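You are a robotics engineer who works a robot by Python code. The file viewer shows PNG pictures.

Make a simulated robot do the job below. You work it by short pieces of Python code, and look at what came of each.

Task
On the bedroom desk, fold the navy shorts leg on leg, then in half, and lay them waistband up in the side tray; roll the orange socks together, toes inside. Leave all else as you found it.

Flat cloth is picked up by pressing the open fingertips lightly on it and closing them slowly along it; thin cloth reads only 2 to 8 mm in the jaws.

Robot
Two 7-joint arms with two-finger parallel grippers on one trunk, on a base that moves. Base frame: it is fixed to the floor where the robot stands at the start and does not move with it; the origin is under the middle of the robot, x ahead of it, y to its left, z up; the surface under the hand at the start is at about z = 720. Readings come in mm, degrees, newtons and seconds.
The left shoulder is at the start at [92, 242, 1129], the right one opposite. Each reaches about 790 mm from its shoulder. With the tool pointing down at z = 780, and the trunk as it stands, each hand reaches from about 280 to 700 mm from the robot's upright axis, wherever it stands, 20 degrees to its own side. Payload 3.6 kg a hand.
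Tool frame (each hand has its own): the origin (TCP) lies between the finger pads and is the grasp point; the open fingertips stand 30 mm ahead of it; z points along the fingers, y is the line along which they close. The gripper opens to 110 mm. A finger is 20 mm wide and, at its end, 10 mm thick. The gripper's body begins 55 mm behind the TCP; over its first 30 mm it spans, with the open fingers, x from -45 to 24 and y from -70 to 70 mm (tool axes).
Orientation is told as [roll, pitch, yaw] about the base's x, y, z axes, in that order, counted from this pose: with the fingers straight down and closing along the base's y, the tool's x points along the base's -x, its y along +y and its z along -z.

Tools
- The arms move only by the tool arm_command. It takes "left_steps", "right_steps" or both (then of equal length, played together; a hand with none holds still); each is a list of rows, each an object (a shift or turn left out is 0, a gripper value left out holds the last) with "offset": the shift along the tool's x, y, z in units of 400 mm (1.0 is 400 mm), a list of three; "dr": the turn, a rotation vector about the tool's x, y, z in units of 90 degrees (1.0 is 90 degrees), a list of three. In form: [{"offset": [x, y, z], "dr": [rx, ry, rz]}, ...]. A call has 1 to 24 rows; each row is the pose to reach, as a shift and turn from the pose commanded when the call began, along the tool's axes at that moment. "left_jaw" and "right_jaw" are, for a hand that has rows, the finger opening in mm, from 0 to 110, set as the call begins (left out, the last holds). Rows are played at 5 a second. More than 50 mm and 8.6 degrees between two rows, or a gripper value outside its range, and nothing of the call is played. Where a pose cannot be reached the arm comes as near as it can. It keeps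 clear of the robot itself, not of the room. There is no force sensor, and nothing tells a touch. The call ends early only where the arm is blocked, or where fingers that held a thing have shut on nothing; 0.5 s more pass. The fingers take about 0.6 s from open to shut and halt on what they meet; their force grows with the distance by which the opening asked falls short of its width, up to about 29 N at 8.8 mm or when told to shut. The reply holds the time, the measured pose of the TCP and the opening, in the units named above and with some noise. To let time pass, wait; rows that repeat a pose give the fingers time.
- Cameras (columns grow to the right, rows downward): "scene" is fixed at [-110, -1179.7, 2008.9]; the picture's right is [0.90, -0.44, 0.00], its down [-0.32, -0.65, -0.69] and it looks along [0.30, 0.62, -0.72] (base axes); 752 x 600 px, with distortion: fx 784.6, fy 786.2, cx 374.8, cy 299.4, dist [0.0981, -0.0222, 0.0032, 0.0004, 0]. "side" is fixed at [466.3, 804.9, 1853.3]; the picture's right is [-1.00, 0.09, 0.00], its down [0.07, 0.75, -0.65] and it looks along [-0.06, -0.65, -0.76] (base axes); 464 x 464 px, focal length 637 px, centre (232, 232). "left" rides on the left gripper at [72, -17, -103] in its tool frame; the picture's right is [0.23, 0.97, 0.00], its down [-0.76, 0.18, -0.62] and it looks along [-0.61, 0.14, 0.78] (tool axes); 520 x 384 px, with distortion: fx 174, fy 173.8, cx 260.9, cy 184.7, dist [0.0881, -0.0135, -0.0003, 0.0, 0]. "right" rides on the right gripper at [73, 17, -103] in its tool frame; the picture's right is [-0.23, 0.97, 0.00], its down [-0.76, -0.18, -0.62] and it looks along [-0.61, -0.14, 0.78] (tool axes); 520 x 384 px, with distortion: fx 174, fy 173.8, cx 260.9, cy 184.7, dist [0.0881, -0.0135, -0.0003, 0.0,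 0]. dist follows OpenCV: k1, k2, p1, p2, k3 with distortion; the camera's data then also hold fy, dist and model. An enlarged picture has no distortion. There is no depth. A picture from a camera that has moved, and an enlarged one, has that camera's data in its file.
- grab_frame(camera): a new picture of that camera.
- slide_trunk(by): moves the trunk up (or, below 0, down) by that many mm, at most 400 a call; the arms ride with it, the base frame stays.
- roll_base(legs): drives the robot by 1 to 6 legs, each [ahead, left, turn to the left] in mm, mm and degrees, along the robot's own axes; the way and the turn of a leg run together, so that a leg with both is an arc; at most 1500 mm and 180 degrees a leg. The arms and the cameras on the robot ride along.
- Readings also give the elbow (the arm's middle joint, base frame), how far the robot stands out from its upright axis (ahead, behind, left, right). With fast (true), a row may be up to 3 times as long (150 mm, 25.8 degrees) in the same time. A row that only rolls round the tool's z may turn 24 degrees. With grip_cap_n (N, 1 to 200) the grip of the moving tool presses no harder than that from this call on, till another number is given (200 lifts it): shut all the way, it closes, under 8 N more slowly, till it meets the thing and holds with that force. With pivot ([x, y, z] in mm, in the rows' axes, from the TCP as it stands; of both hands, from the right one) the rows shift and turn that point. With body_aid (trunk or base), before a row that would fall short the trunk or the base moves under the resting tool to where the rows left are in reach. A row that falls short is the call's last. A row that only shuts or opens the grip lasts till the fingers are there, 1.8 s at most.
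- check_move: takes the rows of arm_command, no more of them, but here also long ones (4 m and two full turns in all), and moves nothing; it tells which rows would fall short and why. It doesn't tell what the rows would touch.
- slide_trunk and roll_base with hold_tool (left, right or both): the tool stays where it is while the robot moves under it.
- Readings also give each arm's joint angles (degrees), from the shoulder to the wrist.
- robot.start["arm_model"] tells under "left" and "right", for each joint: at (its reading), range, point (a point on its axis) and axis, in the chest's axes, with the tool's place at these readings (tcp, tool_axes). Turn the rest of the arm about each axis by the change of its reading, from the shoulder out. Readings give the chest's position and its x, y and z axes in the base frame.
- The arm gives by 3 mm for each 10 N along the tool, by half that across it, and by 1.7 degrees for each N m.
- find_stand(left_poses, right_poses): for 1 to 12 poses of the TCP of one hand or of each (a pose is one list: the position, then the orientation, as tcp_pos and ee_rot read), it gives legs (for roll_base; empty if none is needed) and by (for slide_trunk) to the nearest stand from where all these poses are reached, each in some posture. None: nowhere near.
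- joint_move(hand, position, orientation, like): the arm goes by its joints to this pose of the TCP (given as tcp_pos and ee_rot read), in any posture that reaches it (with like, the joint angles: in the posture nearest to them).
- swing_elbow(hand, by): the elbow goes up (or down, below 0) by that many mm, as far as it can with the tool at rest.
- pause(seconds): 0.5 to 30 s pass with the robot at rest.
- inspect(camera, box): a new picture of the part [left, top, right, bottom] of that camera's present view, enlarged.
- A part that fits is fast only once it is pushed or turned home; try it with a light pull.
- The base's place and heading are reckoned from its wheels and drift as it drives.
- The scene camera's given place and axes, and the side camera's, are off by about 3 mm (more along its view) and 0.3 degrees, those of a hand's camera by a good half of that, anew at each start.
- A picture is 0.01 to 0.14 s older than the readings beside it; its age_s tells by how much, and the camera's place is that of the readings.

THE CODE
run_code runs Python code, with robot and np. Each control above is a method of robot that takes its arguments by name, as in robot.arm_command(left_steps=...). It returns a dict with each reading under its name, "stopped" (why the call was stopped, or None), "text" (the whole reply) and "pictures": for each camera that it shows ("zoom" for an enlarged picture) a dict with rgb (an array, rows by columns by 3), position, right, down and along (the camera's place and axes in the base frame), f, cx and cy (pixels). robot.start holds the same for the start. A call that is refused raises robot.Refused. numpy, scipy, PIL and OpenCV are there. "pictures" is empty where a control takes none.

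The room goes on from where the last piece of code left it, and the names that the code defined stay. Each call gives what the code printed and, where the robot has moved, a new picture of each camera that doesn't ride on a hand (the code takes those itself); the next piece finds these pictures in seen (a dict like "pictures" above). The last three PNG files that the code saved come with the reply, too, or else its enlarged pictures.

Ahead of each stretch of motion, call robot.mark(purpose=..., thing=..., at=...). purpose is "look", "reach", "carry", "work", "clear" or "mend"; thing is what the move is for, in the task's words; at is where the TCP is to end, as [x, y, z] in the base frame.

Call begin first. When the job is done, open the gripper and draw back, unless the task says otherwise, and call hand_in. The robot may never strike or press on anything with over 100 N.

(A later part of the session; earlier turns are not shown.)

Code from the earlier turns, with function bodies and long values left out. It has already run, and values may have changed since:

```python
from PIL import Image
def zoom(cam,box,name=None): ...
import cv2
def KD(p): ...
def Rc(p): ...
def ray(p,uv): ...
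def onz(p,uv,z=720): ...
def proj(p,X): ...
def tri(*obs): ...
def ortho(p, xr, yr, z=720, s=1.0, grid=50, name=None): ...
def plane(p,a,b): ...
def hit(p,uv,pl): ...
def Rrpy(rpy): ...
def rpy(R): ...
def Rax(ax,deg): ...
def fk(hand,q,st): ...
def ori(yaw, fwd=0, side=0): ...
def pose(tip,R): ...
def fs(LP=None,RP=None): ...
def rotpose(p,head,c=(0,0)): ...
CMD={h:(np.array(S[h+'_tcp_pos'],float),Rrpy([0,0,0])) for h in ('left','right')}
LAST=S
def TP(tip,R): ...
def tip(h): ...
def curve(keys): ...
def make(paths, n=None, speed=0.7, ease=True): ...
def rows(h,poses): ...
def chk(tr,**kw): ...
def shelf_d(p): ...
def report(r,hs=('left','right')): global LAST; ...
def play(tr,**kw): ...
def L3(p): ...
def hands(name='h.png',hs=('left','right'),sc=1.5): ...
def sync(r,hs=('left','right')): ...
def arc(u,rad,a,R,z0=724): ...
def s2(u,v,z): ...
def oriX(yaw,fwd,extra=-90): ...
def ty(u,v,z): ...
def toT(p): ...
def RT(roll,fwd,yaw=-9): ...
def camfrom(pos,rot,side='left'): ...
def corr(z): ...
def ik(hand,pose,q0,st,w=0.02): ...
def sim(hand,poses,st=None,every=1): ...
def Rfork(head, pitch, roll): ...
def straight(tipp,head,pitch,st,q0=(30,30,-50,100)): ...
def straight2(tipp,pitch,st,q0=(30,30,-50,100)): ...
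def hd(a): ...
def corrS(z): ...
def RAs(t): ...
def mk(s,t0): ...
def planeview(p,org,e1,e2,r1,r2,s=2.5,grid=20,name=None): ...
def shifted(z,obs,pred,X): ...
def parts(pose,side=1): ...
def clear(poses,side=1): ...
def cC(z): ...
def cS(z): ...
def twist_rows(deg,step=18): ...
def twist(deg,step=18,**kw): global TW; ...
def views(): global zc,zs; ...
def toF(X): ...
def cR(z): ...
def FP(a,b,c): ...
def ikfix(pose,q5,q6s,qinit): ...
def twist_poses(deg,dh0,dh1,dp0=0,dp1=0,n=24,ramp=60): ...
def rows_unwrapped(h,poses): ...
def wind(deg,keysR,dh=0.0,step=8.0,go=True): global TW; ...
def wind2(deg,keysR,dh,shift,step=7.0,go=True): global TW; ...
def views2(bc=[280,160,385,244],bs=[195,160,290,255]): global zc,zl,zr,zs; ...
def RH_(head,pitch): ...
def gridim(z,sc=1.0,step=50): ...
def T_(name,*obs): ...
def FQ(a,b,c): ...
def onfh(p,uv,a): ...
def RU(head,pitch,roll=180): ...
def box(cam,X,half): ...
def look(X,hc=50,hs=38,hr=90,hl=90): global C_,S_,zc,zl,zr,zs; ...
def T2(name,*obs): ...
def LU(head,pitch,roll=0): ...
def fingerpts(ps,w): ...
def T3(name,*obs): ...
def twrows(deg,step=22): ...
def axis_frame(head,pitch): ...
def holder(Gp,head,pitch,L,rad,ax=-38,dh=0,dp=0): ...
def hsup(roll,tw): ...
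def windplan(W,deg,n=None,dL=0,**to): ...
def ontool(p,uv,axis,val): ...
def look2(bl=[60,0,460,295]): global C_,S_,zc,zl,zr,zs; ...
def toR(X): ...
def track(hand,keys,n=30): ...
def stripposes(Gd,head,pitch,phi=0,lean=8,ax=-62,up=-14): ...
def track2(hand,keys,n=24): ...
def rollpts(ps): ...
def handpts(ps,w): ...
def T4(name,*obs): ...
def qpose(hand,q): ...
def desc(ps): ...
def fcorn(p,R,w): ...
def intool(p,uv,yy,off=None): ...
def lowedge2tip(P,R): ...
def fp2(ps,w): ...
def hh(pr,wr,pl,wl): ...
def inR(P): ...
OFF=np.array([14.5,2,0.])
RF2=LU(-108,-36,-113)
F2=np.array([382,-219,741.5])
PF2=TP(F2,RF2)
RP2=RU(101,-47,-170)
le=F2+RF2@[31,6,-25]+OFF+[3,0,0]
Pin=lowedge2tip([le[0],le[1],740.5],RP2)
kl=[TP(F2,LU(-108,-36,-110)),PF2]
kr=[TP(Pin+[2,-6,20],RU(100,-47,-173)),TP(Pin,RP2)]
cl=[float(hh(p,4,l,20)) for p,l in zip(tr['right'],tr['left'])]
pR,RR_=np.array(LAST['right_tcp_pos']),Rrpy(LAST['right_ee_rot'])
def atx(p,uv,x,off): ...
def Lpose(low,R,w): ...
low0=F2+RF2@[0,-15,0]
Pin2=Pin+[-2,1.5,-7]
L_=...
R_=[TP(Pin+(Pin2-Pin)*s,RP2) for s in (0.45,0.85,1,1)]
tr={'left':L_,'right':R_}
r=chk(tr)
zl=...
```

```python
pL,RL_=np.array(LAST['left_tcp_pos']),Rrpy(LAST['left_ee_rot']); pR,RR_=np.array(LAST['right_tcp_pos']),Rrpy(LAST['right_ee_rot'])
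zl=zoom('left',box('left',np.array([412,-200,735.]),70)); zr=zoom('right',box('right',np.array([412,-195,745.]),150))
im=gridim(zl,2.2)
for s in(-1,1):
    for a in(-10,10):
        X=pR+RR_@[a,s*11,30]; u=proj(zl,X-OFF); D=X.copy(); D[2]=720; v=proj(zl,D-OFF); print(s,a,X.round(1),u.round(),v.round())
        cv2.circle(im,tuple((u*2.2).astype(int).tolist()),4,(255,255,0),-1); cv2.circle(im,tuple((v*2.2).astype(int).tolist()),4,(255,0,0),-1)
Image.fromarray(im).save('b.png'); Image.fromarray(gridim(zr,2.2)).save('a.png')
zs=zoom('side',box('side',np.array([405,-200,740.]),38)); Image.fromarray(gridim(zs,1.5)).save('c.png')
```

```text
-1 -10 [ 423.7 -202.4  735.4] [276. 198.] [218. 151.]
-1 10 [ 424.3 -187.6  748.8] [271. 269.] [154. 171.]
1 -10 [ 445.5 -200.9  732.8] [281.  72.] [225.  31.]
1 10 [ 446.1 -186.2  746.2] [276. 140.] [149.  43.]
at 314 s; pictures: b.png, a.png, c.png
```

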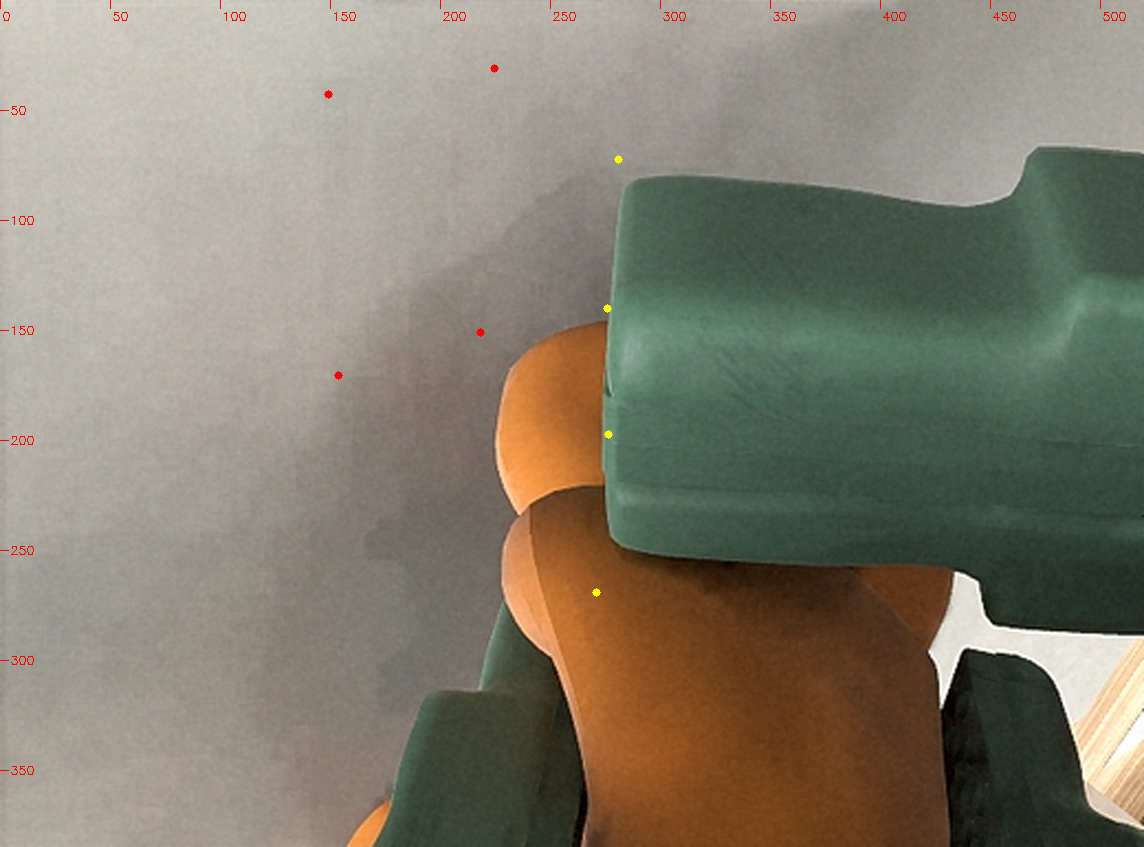

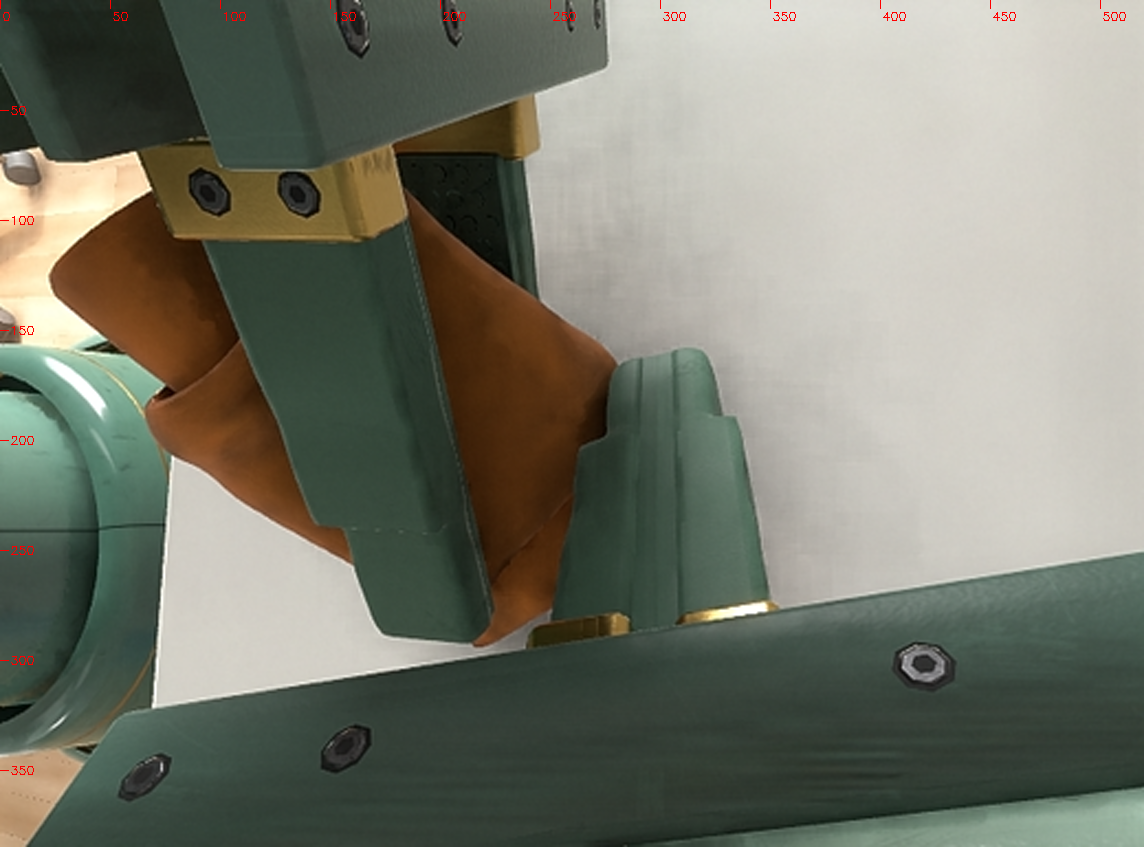

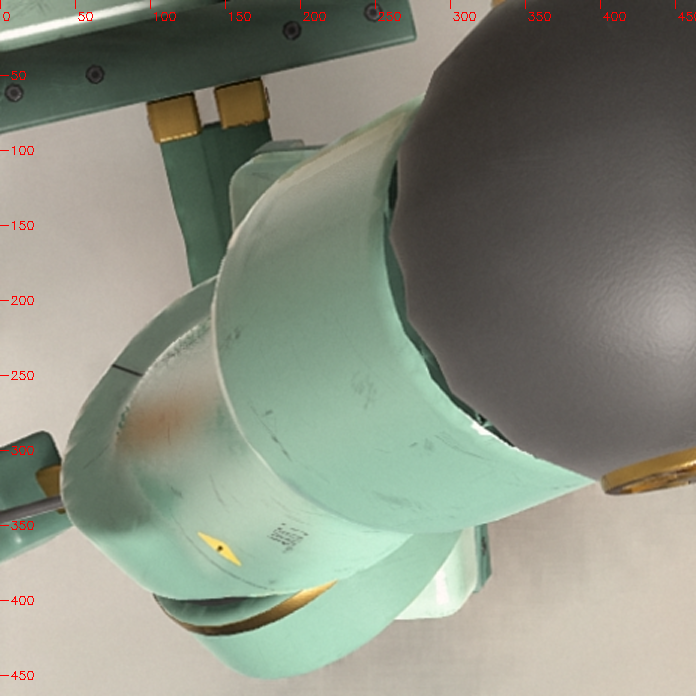

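```python
Pin3=Pin2+[-5,0.5,-6]
R_=[TP(Pin2+(Pin3-Pin2)*s,RP2) for s in (0.5,0.9,1)]
print([float(hh(p,2,CMD['left'],34)) for p in R_])
tr={'right':R_}
r=chk(tr)
if 'every row is in reach' in r['text']:
    robot.mark(purpose='work',thing='orange socks (steady the roll on the desk)',at=[float(v) for v in R_[-1][0]])
    play(tr)
    zl=zoom('left',box('left',np.array([412,-200,735.]),80)); zr=zoom('right',box('right',np.array([412,-195,745.]),150))
    Image.fromarray(gridim(zl,2.2)).save('b.png'); Image.fromarray(gridim(zr,2.2)).save('a.png')
```

```text
[12.4, 10.7, 10.3]
every row is in reach
right tcp [ 434.  -214.   756.6] rot [-9.1, 42.3, -92.3] tip [ 430.1 -193.9  734.7] err [0.5 0.3 0.4] [ 0.1 -0.1  0.2] w 0.0 elb [366.1, -504.9, 1115.9] q [103.4, 18.5, -140.8, 89.8, -6.7, 24.4, -107.0]
t 315.3 base [-30.0, -184.2, 0.2] chest [43.2, -182.6, 1132.6]
["right joints allow a turn about the tool's z of: [290.0, -100.0]"]
at 315 s; pictures: scene, side, b.png, a.png
```

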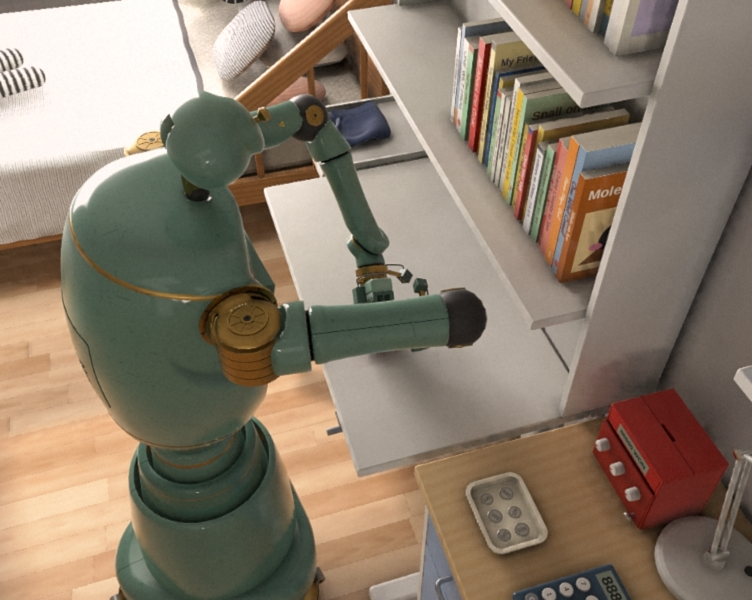

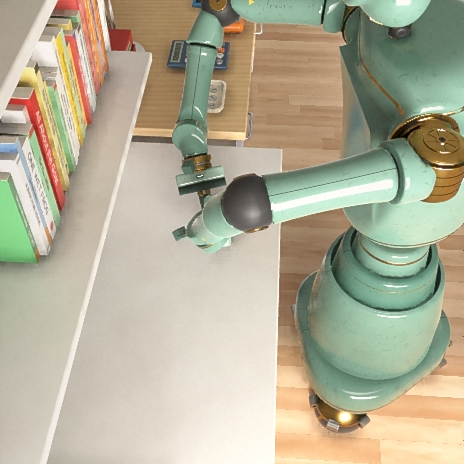

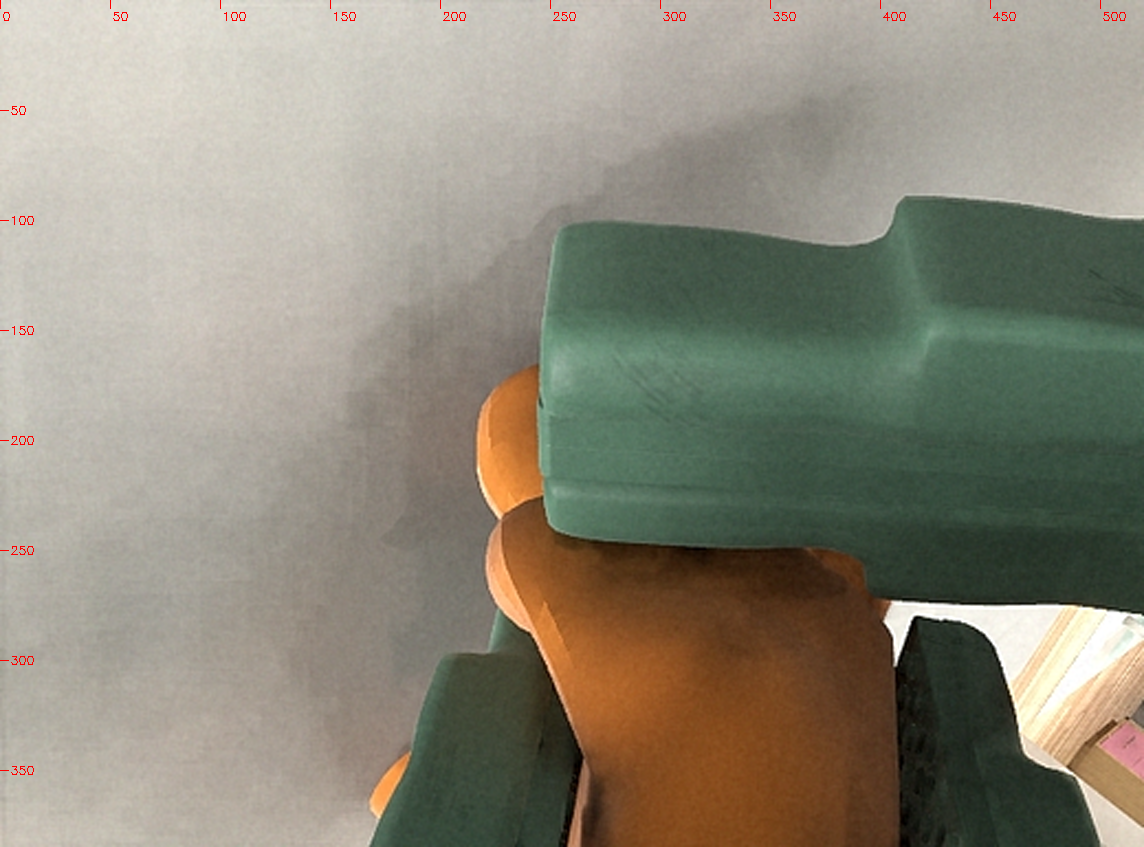

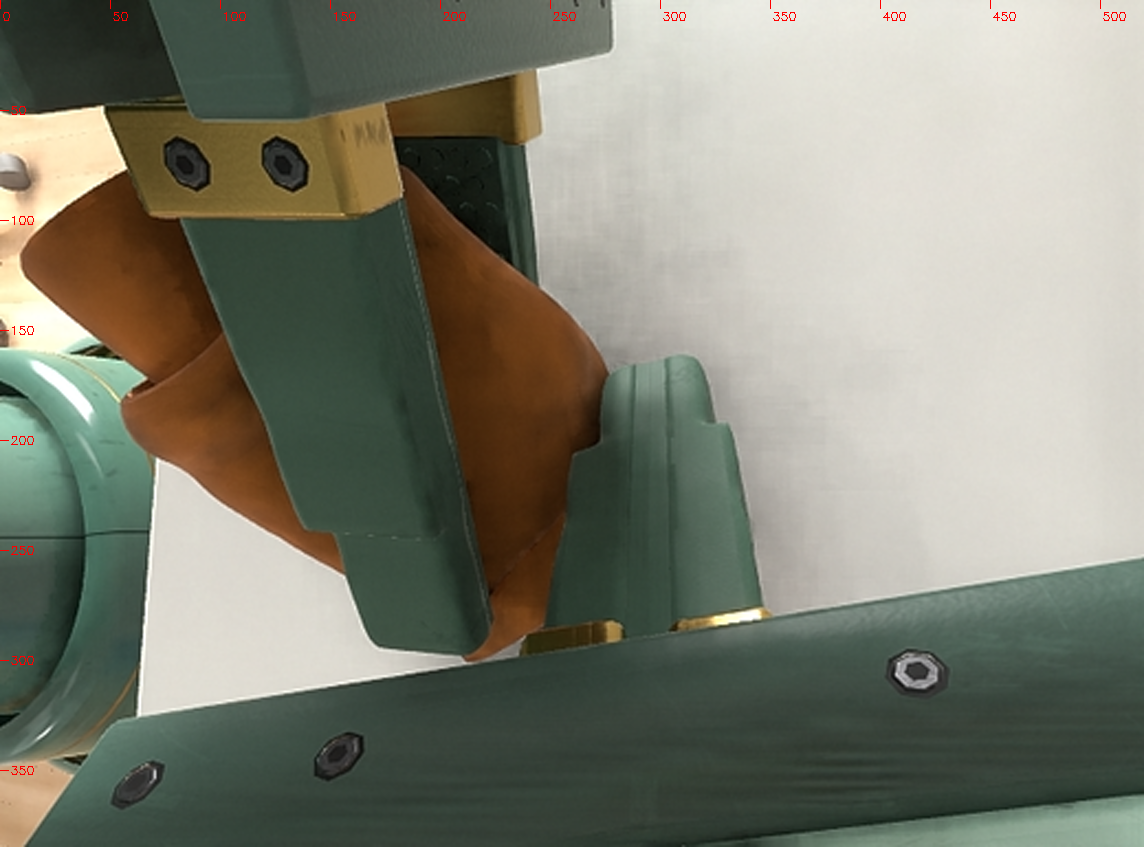

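```python
RP3=RU(103,-47,-181)
c_now=Pin3+RP2@[-10,-11,0]; c_new=c_now+[-1,-0.5,-3.7]; Pin4=c_new-RP3@[-10,-11,0]
print(c_now.round(1),Pin4.round(1),[(Pin4+RP3@[a,s*11,0]).round(1).tolist() for s in(-1,1) for a in(-10,10)])
tr=make({'right':[TP(Pin4,RP3)]},n=3)
print([float(hh(p,2,CMD['left'],34)) for p in tr['right']],clear(tr['right'],1))
r=chk(tr)
if 'every row is in reach' in r['text']:
    robot.mark(purpose='work',thing='orange socks (steady the roll on the desk)',at=[float(v) for v in tr['right'][-1][0]])
    play(tr)
    zl=zoom('left',box('left',np.array([412,-200,735.]),80)); zr=zoom('right',box('right',np.array([412,-195,745.]),150))
    Image.fromarray(gridim(zl,2.2)).save('b.png'); Image.fromarray(gridim(zr,2.2)).save('a.png')
```

```text
[ 418.4 -202.3  728.8] [ 426.3 -193.1  732.1] [[417.4, -202.8, 725.1], [413.8, -188.6, 738.7], [438.8, -197.6, 725.4], [435.2, -183.4, 739.0]]
[8.9, 7.3, 6.2] ('shelf', (80, 0, 'wrist'), 'desk', (37, 2, 'box'))
every row is in reach
right tcp [ 431.5 -212.3  754.2] rot [0.9, 43.1, -75.6] tip [ 426.9 -192.3  732.3] err [0.6 0.8 0.2] [0.1 0.  0.1] w 0.0 elb [365.0, -506.1, 1109.0] q [102.0, 19.0, -138.9, 89.0, -12.9, 26.1, -114.9]
t 316.2 base [-30.0, -184.2, 0.2] chest [43.2, -182.7, 1132.6]
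["right joints allow a turn about the tool's z of: [300.0, -90.0]"]
at 316 s; pictures: scene, side, b.png, a.png
```

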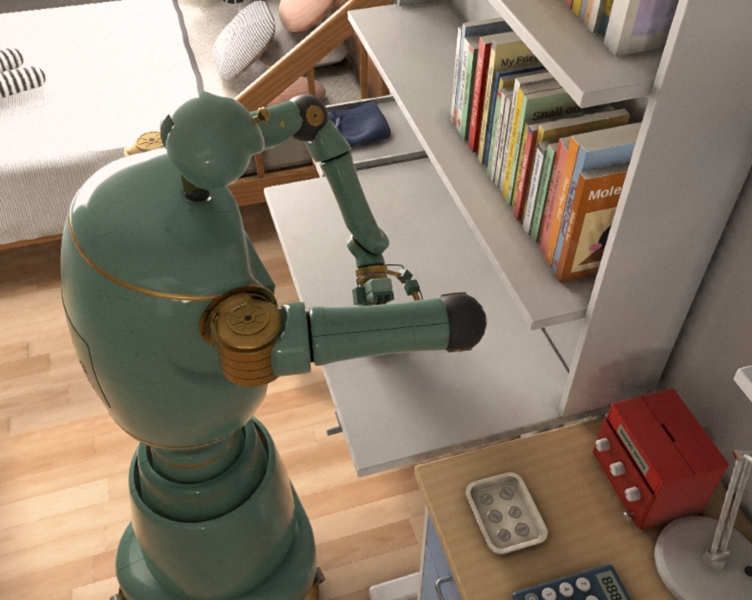

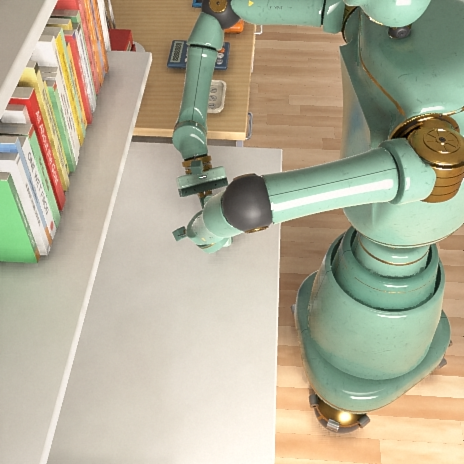

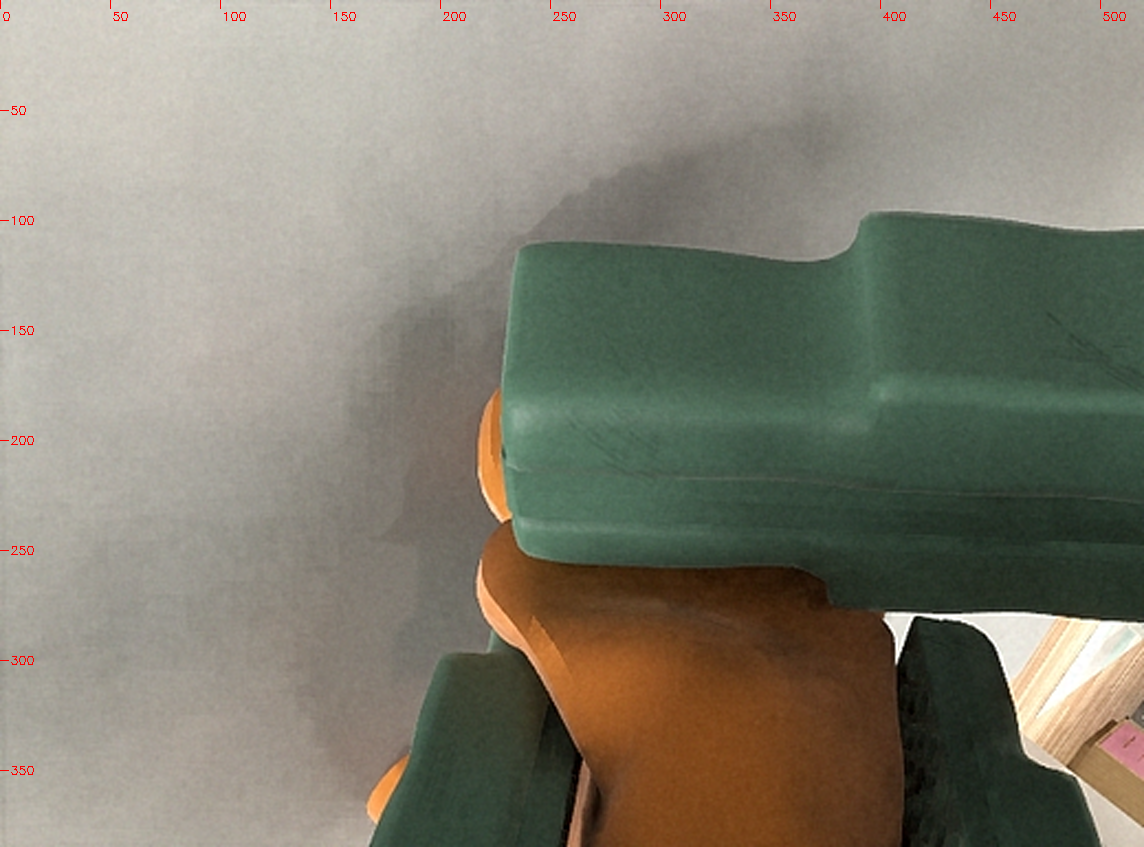

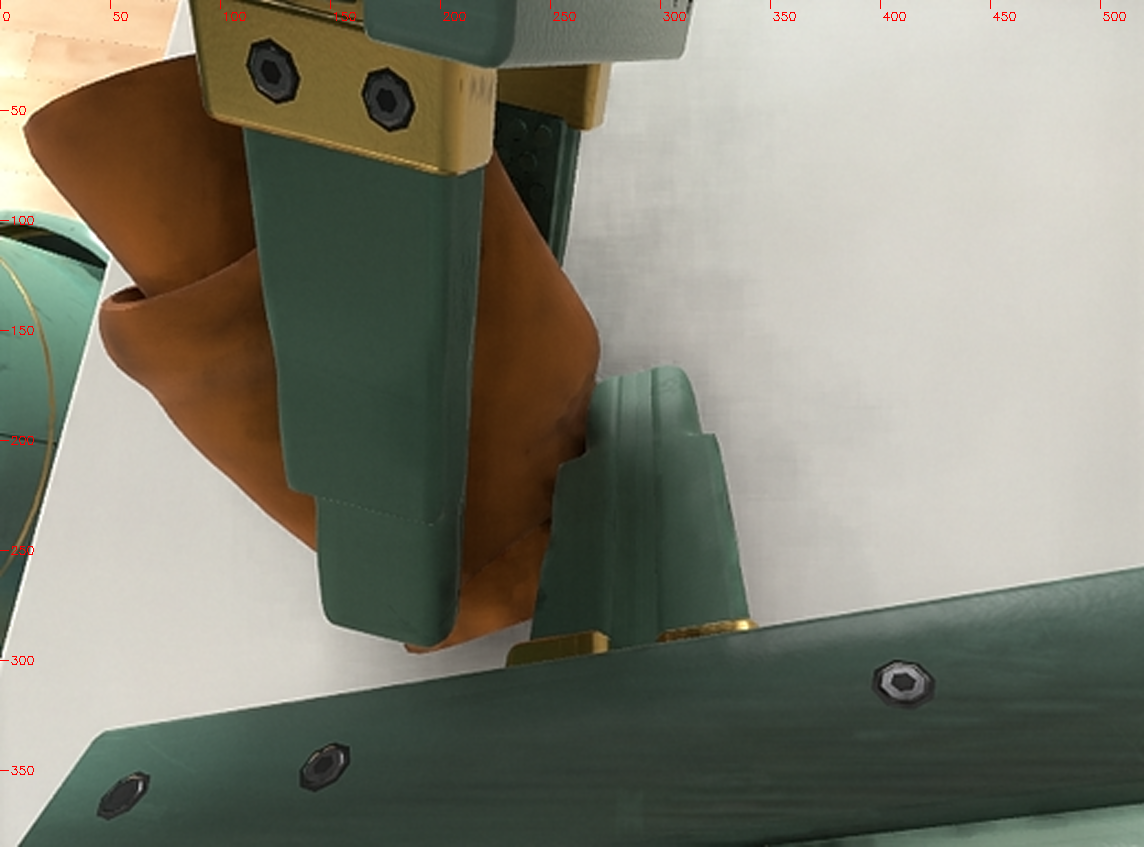

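```python
dn=np.array([-0.95,0.31,0]); b0=low0+[-2,0,0.5]
L_=[Lpose(b0+dn*d+[0,0,1.0],LU(-108,-36,ro),w) for d,ro,w in((0.5,-102,42),(2,-101,48),(5,-100,53),(9,-99,58),(14,-99,58),(18,-99,58))]
tr={'left':L_}
print([float(hh(CMD['right'],2,l,w)) for l,w in zip(L_,(42,48,53,58,58,58))],clear(L_,-1)); sim('left',L_,every=5)
r=chk(tr)
if 'every row is in reach' in r['text']:
    robot.mark(purpose='clear',thing='orange socks (slide the finger out from under the roll)',at=[float(v) for v in L_[-1][0]])
    play(tr,left_jaw=58)
    zl=zoom('left',box('left',np.array([400,-200,740.]),100)); zr=zoom('right',box('right',np.array([402,-195,745.]),160))
    Image.fromarray(gridim(zl,2.2)).save('b.png'); Image.fromarray(gridim(zr,2.2)).save('a.png')
```

```text
[6.6, 8.0, 10.4, 8.0, 12.3, 16.1] ('shelf', (143, 0, 'wrist'), 'desk', (24, 0, 'b-'))
0 [ 104.   11. -145.   92. -139.  -32.  148.] e 0.0 elb [ 371.  102. 1117.] wr [432. -56. 882.] shelf 164
5 [ 104.   13. -144.   97. -141.  -27.  142.] e 0.0 elb [ 370.  113. 1120.] wr [414. -55. 888.] shelf 182
every row is in reach
left tcp [ 366.8 -201.3  776.1] rot [53.8, -7.2, 167.4] tip [ 359.4 -224.4  758.5] err [ 0.5 -0.1 -0.5] [-0.1 -0.   0.1] w 58.6 elb [370.0, 112.9, 1120.1] q [104.2, 12.8, -143.8, 96.9, -140.2, -27.2, 141.7]
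t 317.7 base [-30.0, -184.2, 0.2] chest [43.1, -182.4, 1132.6]
["left joints allow a turn about the tool's z of: [330.0, -30.0]"]
at 318 s; pictures: scene, side, b.png, a.png
```

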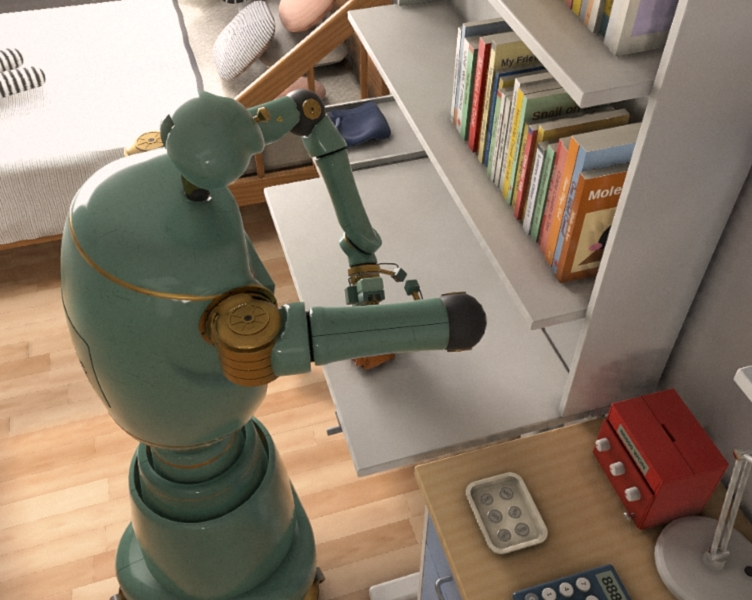

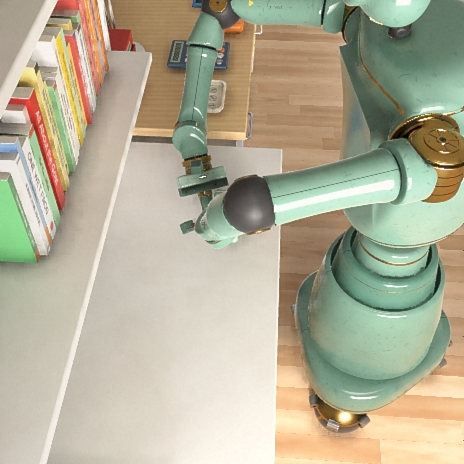

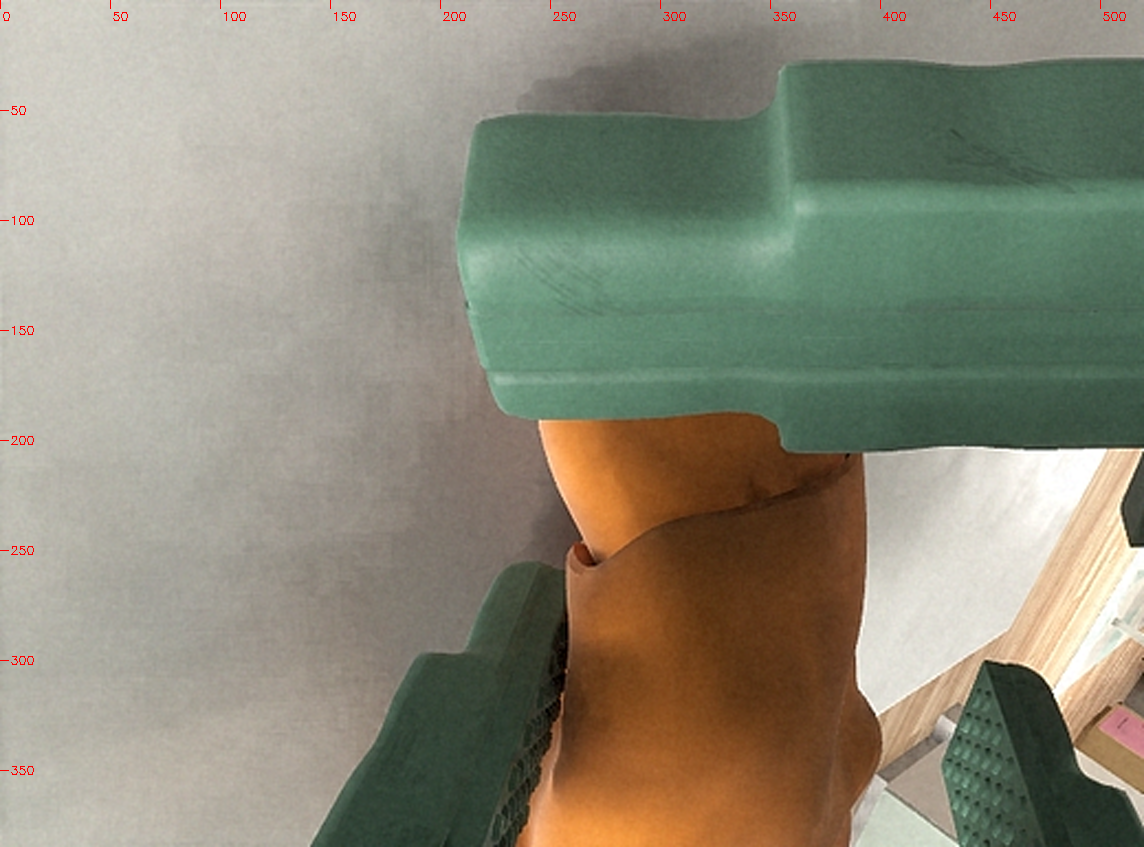

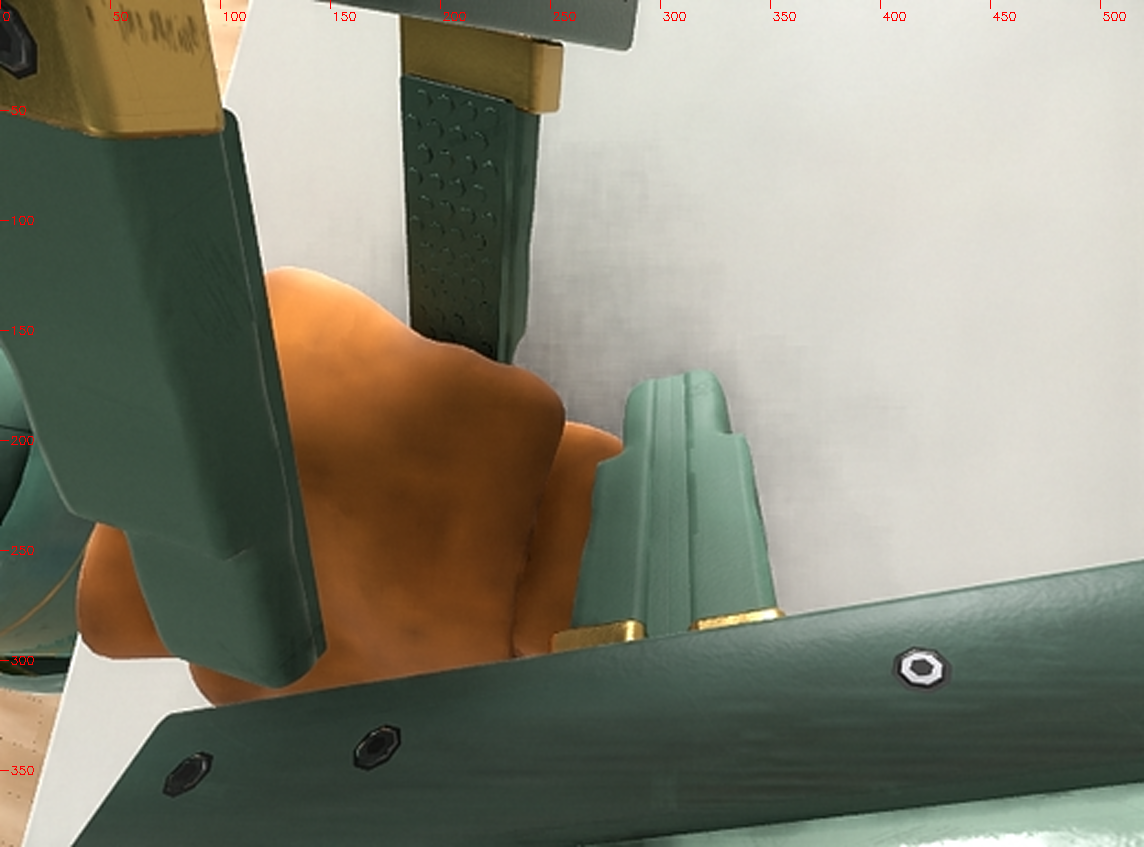

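```python
fl=robot.grab_frame(camera='left')['pictures']['left']; fr=robot.grab_frame(camera='right')['pictures']['right']
Image.fromarray(np.hstack([gridim(fl,1.6),gridim(fr,1.6)])).save('d.png')
zc=zoom('scene',box('scene',np.array([375,-215,740.]),45)); Image.fromarray(gridim(zc,1.3)).save('c.png')
pL,RL_=np.array(LAST['left_tcp_pos']),Rrpy(LAST['left_ee_rot']); pR,RR_=np.array(LAST['right_tcp_pos']),Rrpy(LAST['right_ee_rot'])
for nm,uv in {'leg corner':(256,188),'t1 corner':(283,203),'leg back':(130,122),'heel':(38,290),'leg near':(92,312),'leg edge':(233,290),'fold mid':(205,155)}.items(): print(nm,[onz(zr,uv,z)[:2].round().tolist() for z in (730,740,750,760)])
for a in(-10,10):
    for zz in(30,10,-10):
        X=pL+OFF+RL_@[a,-29,zz]; print(a,zz,X.round(1),proj(zr,X).round())
zl=zoom('left',box('left',np.array([370,-205,745.]),130)); Image.fromarray(gridim(zl,2.2)).save('b.png')
```

```text
leg corner [[398.0, -191.0], [401.0, -193.0], [405.0, -196.0], [408.0, -198.0]]
t1 corner [[413.0, -199.0], [415.0, -200.0], [418.0, -202.0], [420.0, -204.0]]
leg back [[319.0, -155.0], [327.0, -160.0], [336.0, -164.0], [345.0, -169.0]]
heel [[270.0, -256.0], [282.0, -254.0], [294.0, -252.0], [306.0, -250.0]]
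leg near [[308.0, -265.0], [317.0, -263.0], [326.0, -260.0], [336.0, -257.0]]
leg edge [[390.0, -246.0], [394.0, -245.0], [398.0, -243.0], [402.0, -242.0]]
fold mid [[367.0, -174.0], [372.0, -177.0], [378.0, -181.0], [383.0, -184.0]]
-10 30 [ 365.  -202.9  736.6] [191. 205.]
-10 10 [ 370.  -187.5  748.3] [190. 170.]
-10 -10 [ 375.  -172.1  760. ] [190. 129.]
10 30 [ 384.4 -207.3  734.1] [227. 216.]
10 10 [ 389.4 -191.8  745.8] [229. 181.]
10 -10 [ 394.3 -176.4  757.5] [232. 141.]
at 318 s; pictures: d.png, c.png, b.png
```

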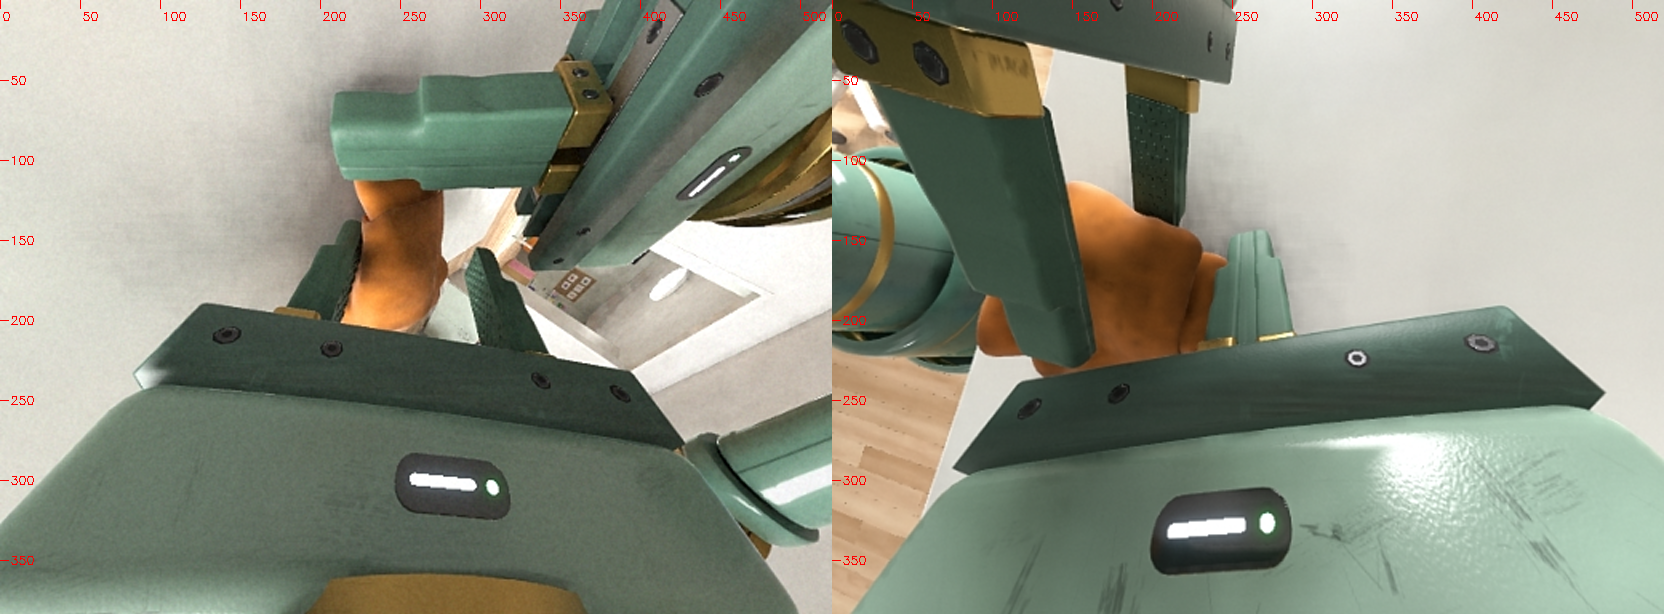

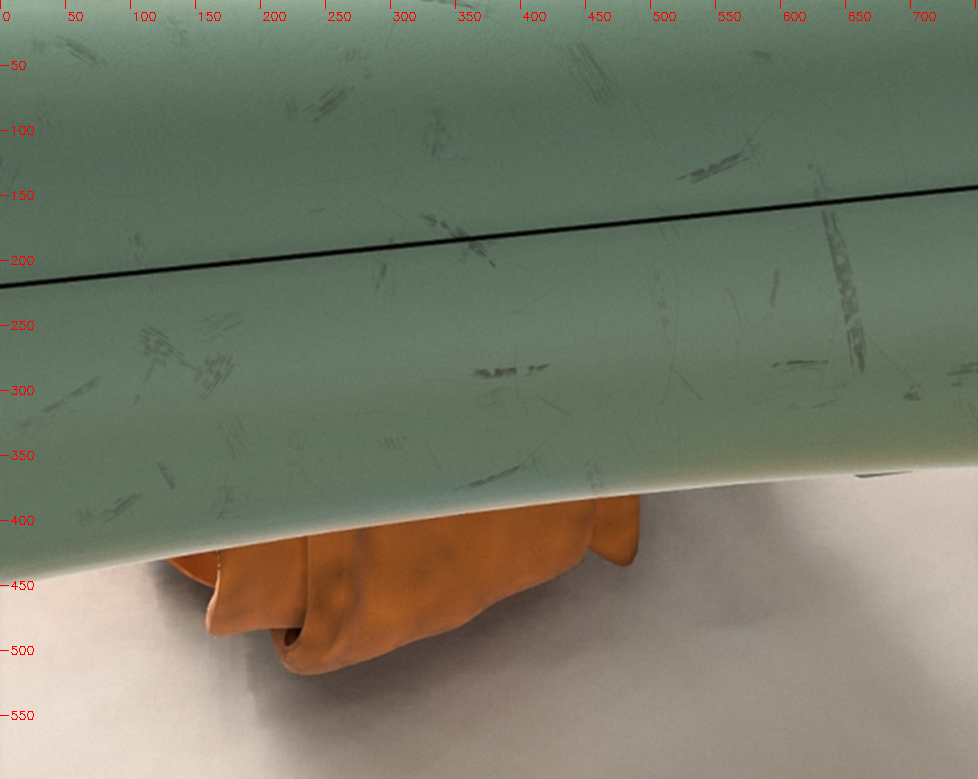

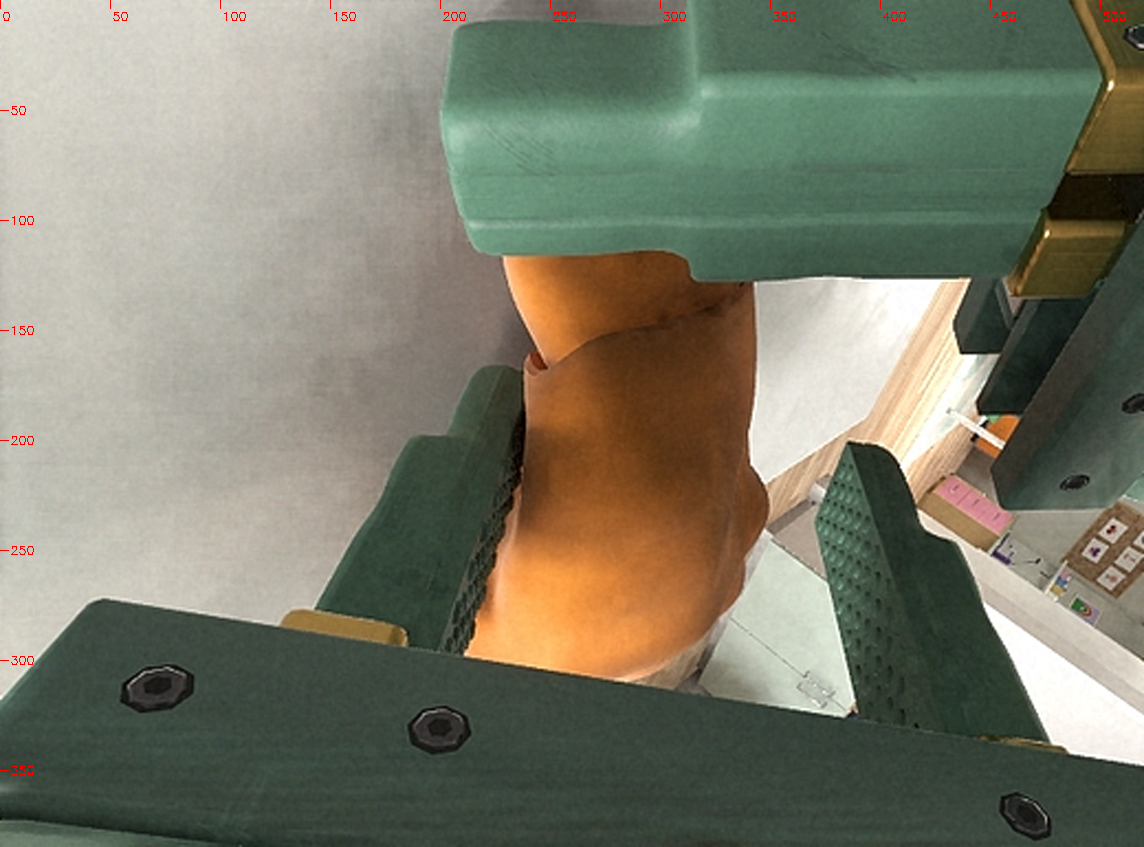

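```python
t0=tip('left'); db=np.array([0.31,0.95,0])
kl=[TP(t0+db*16+[0,0,-1],LU(-108,-36,-98)),TP(t0+db*36+[0,0,-0.5],LU(-108,-36,-97)),TP(t0+db*58+[0,0,22],LU(-106,-37,-85))]
tr=make({'left':kl},n=8)
print([float(hh(CMD['right'],2,l,58)) for l in tr['left']],clear(tr['left'],-1),[round(handpts(l,58)[:,2].min(),1) for l in tr['left']]); sim('left',tr['left'],every=7)
print([np.round(l[0]+30*l[1][:,2]-t0).tolist() for l in tr['left']])
r=chk(tr)
if 'every row is in reach' in r['text']:
    robot.mark(purpose='clear',thing='orange socks (draw the finger out from under the roll)',at=[float(v) for v in kl[-1][0]])
    play(tr)
    zl=zoom('left',box('left',np.array([360,-210,740.]),100)); fr=robot.grab_frame(camera='right')['pictures']['right']
    Image.fromarray(gridim(zl,2.2)).save('b.png'); Image.fromarray(gridim(fr,2.2)).save('a.png')
    zs=zoom('side',box('side',np.array([365,-215,740.]),38)); Image.fromarray(gridim(zs,1.5)).save('c.png')
```

```text
[19.3, 21.3, 23.1, 26.1, 30.1, 34.2, 37.6, 40.0] ('shelf', (138, 7, 'cam'), 'desk', (29, 1, 'b-')) [np.float64(725.0), np.float64(724.9), np.float64(725.3), np.float64(727.3), np.float64(731.8), np.float64(737.6), np.float64(743.5), np.float64(748.5)]
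0 [ 105.   14. -145.   97. -141.  -28.  142.] e 0.0 elb [ 369.  117. 1121.] wr [416. -47. 888.] shelf 181
7 [ 110.   21. -146.  101. -146.  -30.  133.] e 0.0 elb [ 358.  157. 1147.] wr [425.  -0. 913.] shelf 179
[[3.0, 8.0, -1.0], [7.0, 20.0, -1.0], [11.0, 33.0, -1.0], [13.0, 41.0, 1.0], [15.0, 48.0, 5.0], [17.0, 52.0, 11.0], [18.0, 55.0, 17.0], [18.0, 55.0, 22.0]]
every row is in reach
left tcp [ 383.7 -146.4  798.6] rot [52.8, 4.0, 161.0] tip [ 377.1 -169.4  780.5] err [ 0.3 -0.2 -0.5] [ 0.1 -0.   0. ] w 58.6 elb [357.8, 158.0, 1146.1] q [109.6, 21.2, -146.2, 101.1, -147.2, -30.0, 133.9]
t 320.0 base [-30.0, -184.2, 0.2] chest [43.2, -182.5, 1132.3]
["left joints allow a turn about the tool's z of: [310.0, -40.0]"]
at 320 s; pictures: scene, side, b.png, a.png, c.png
```

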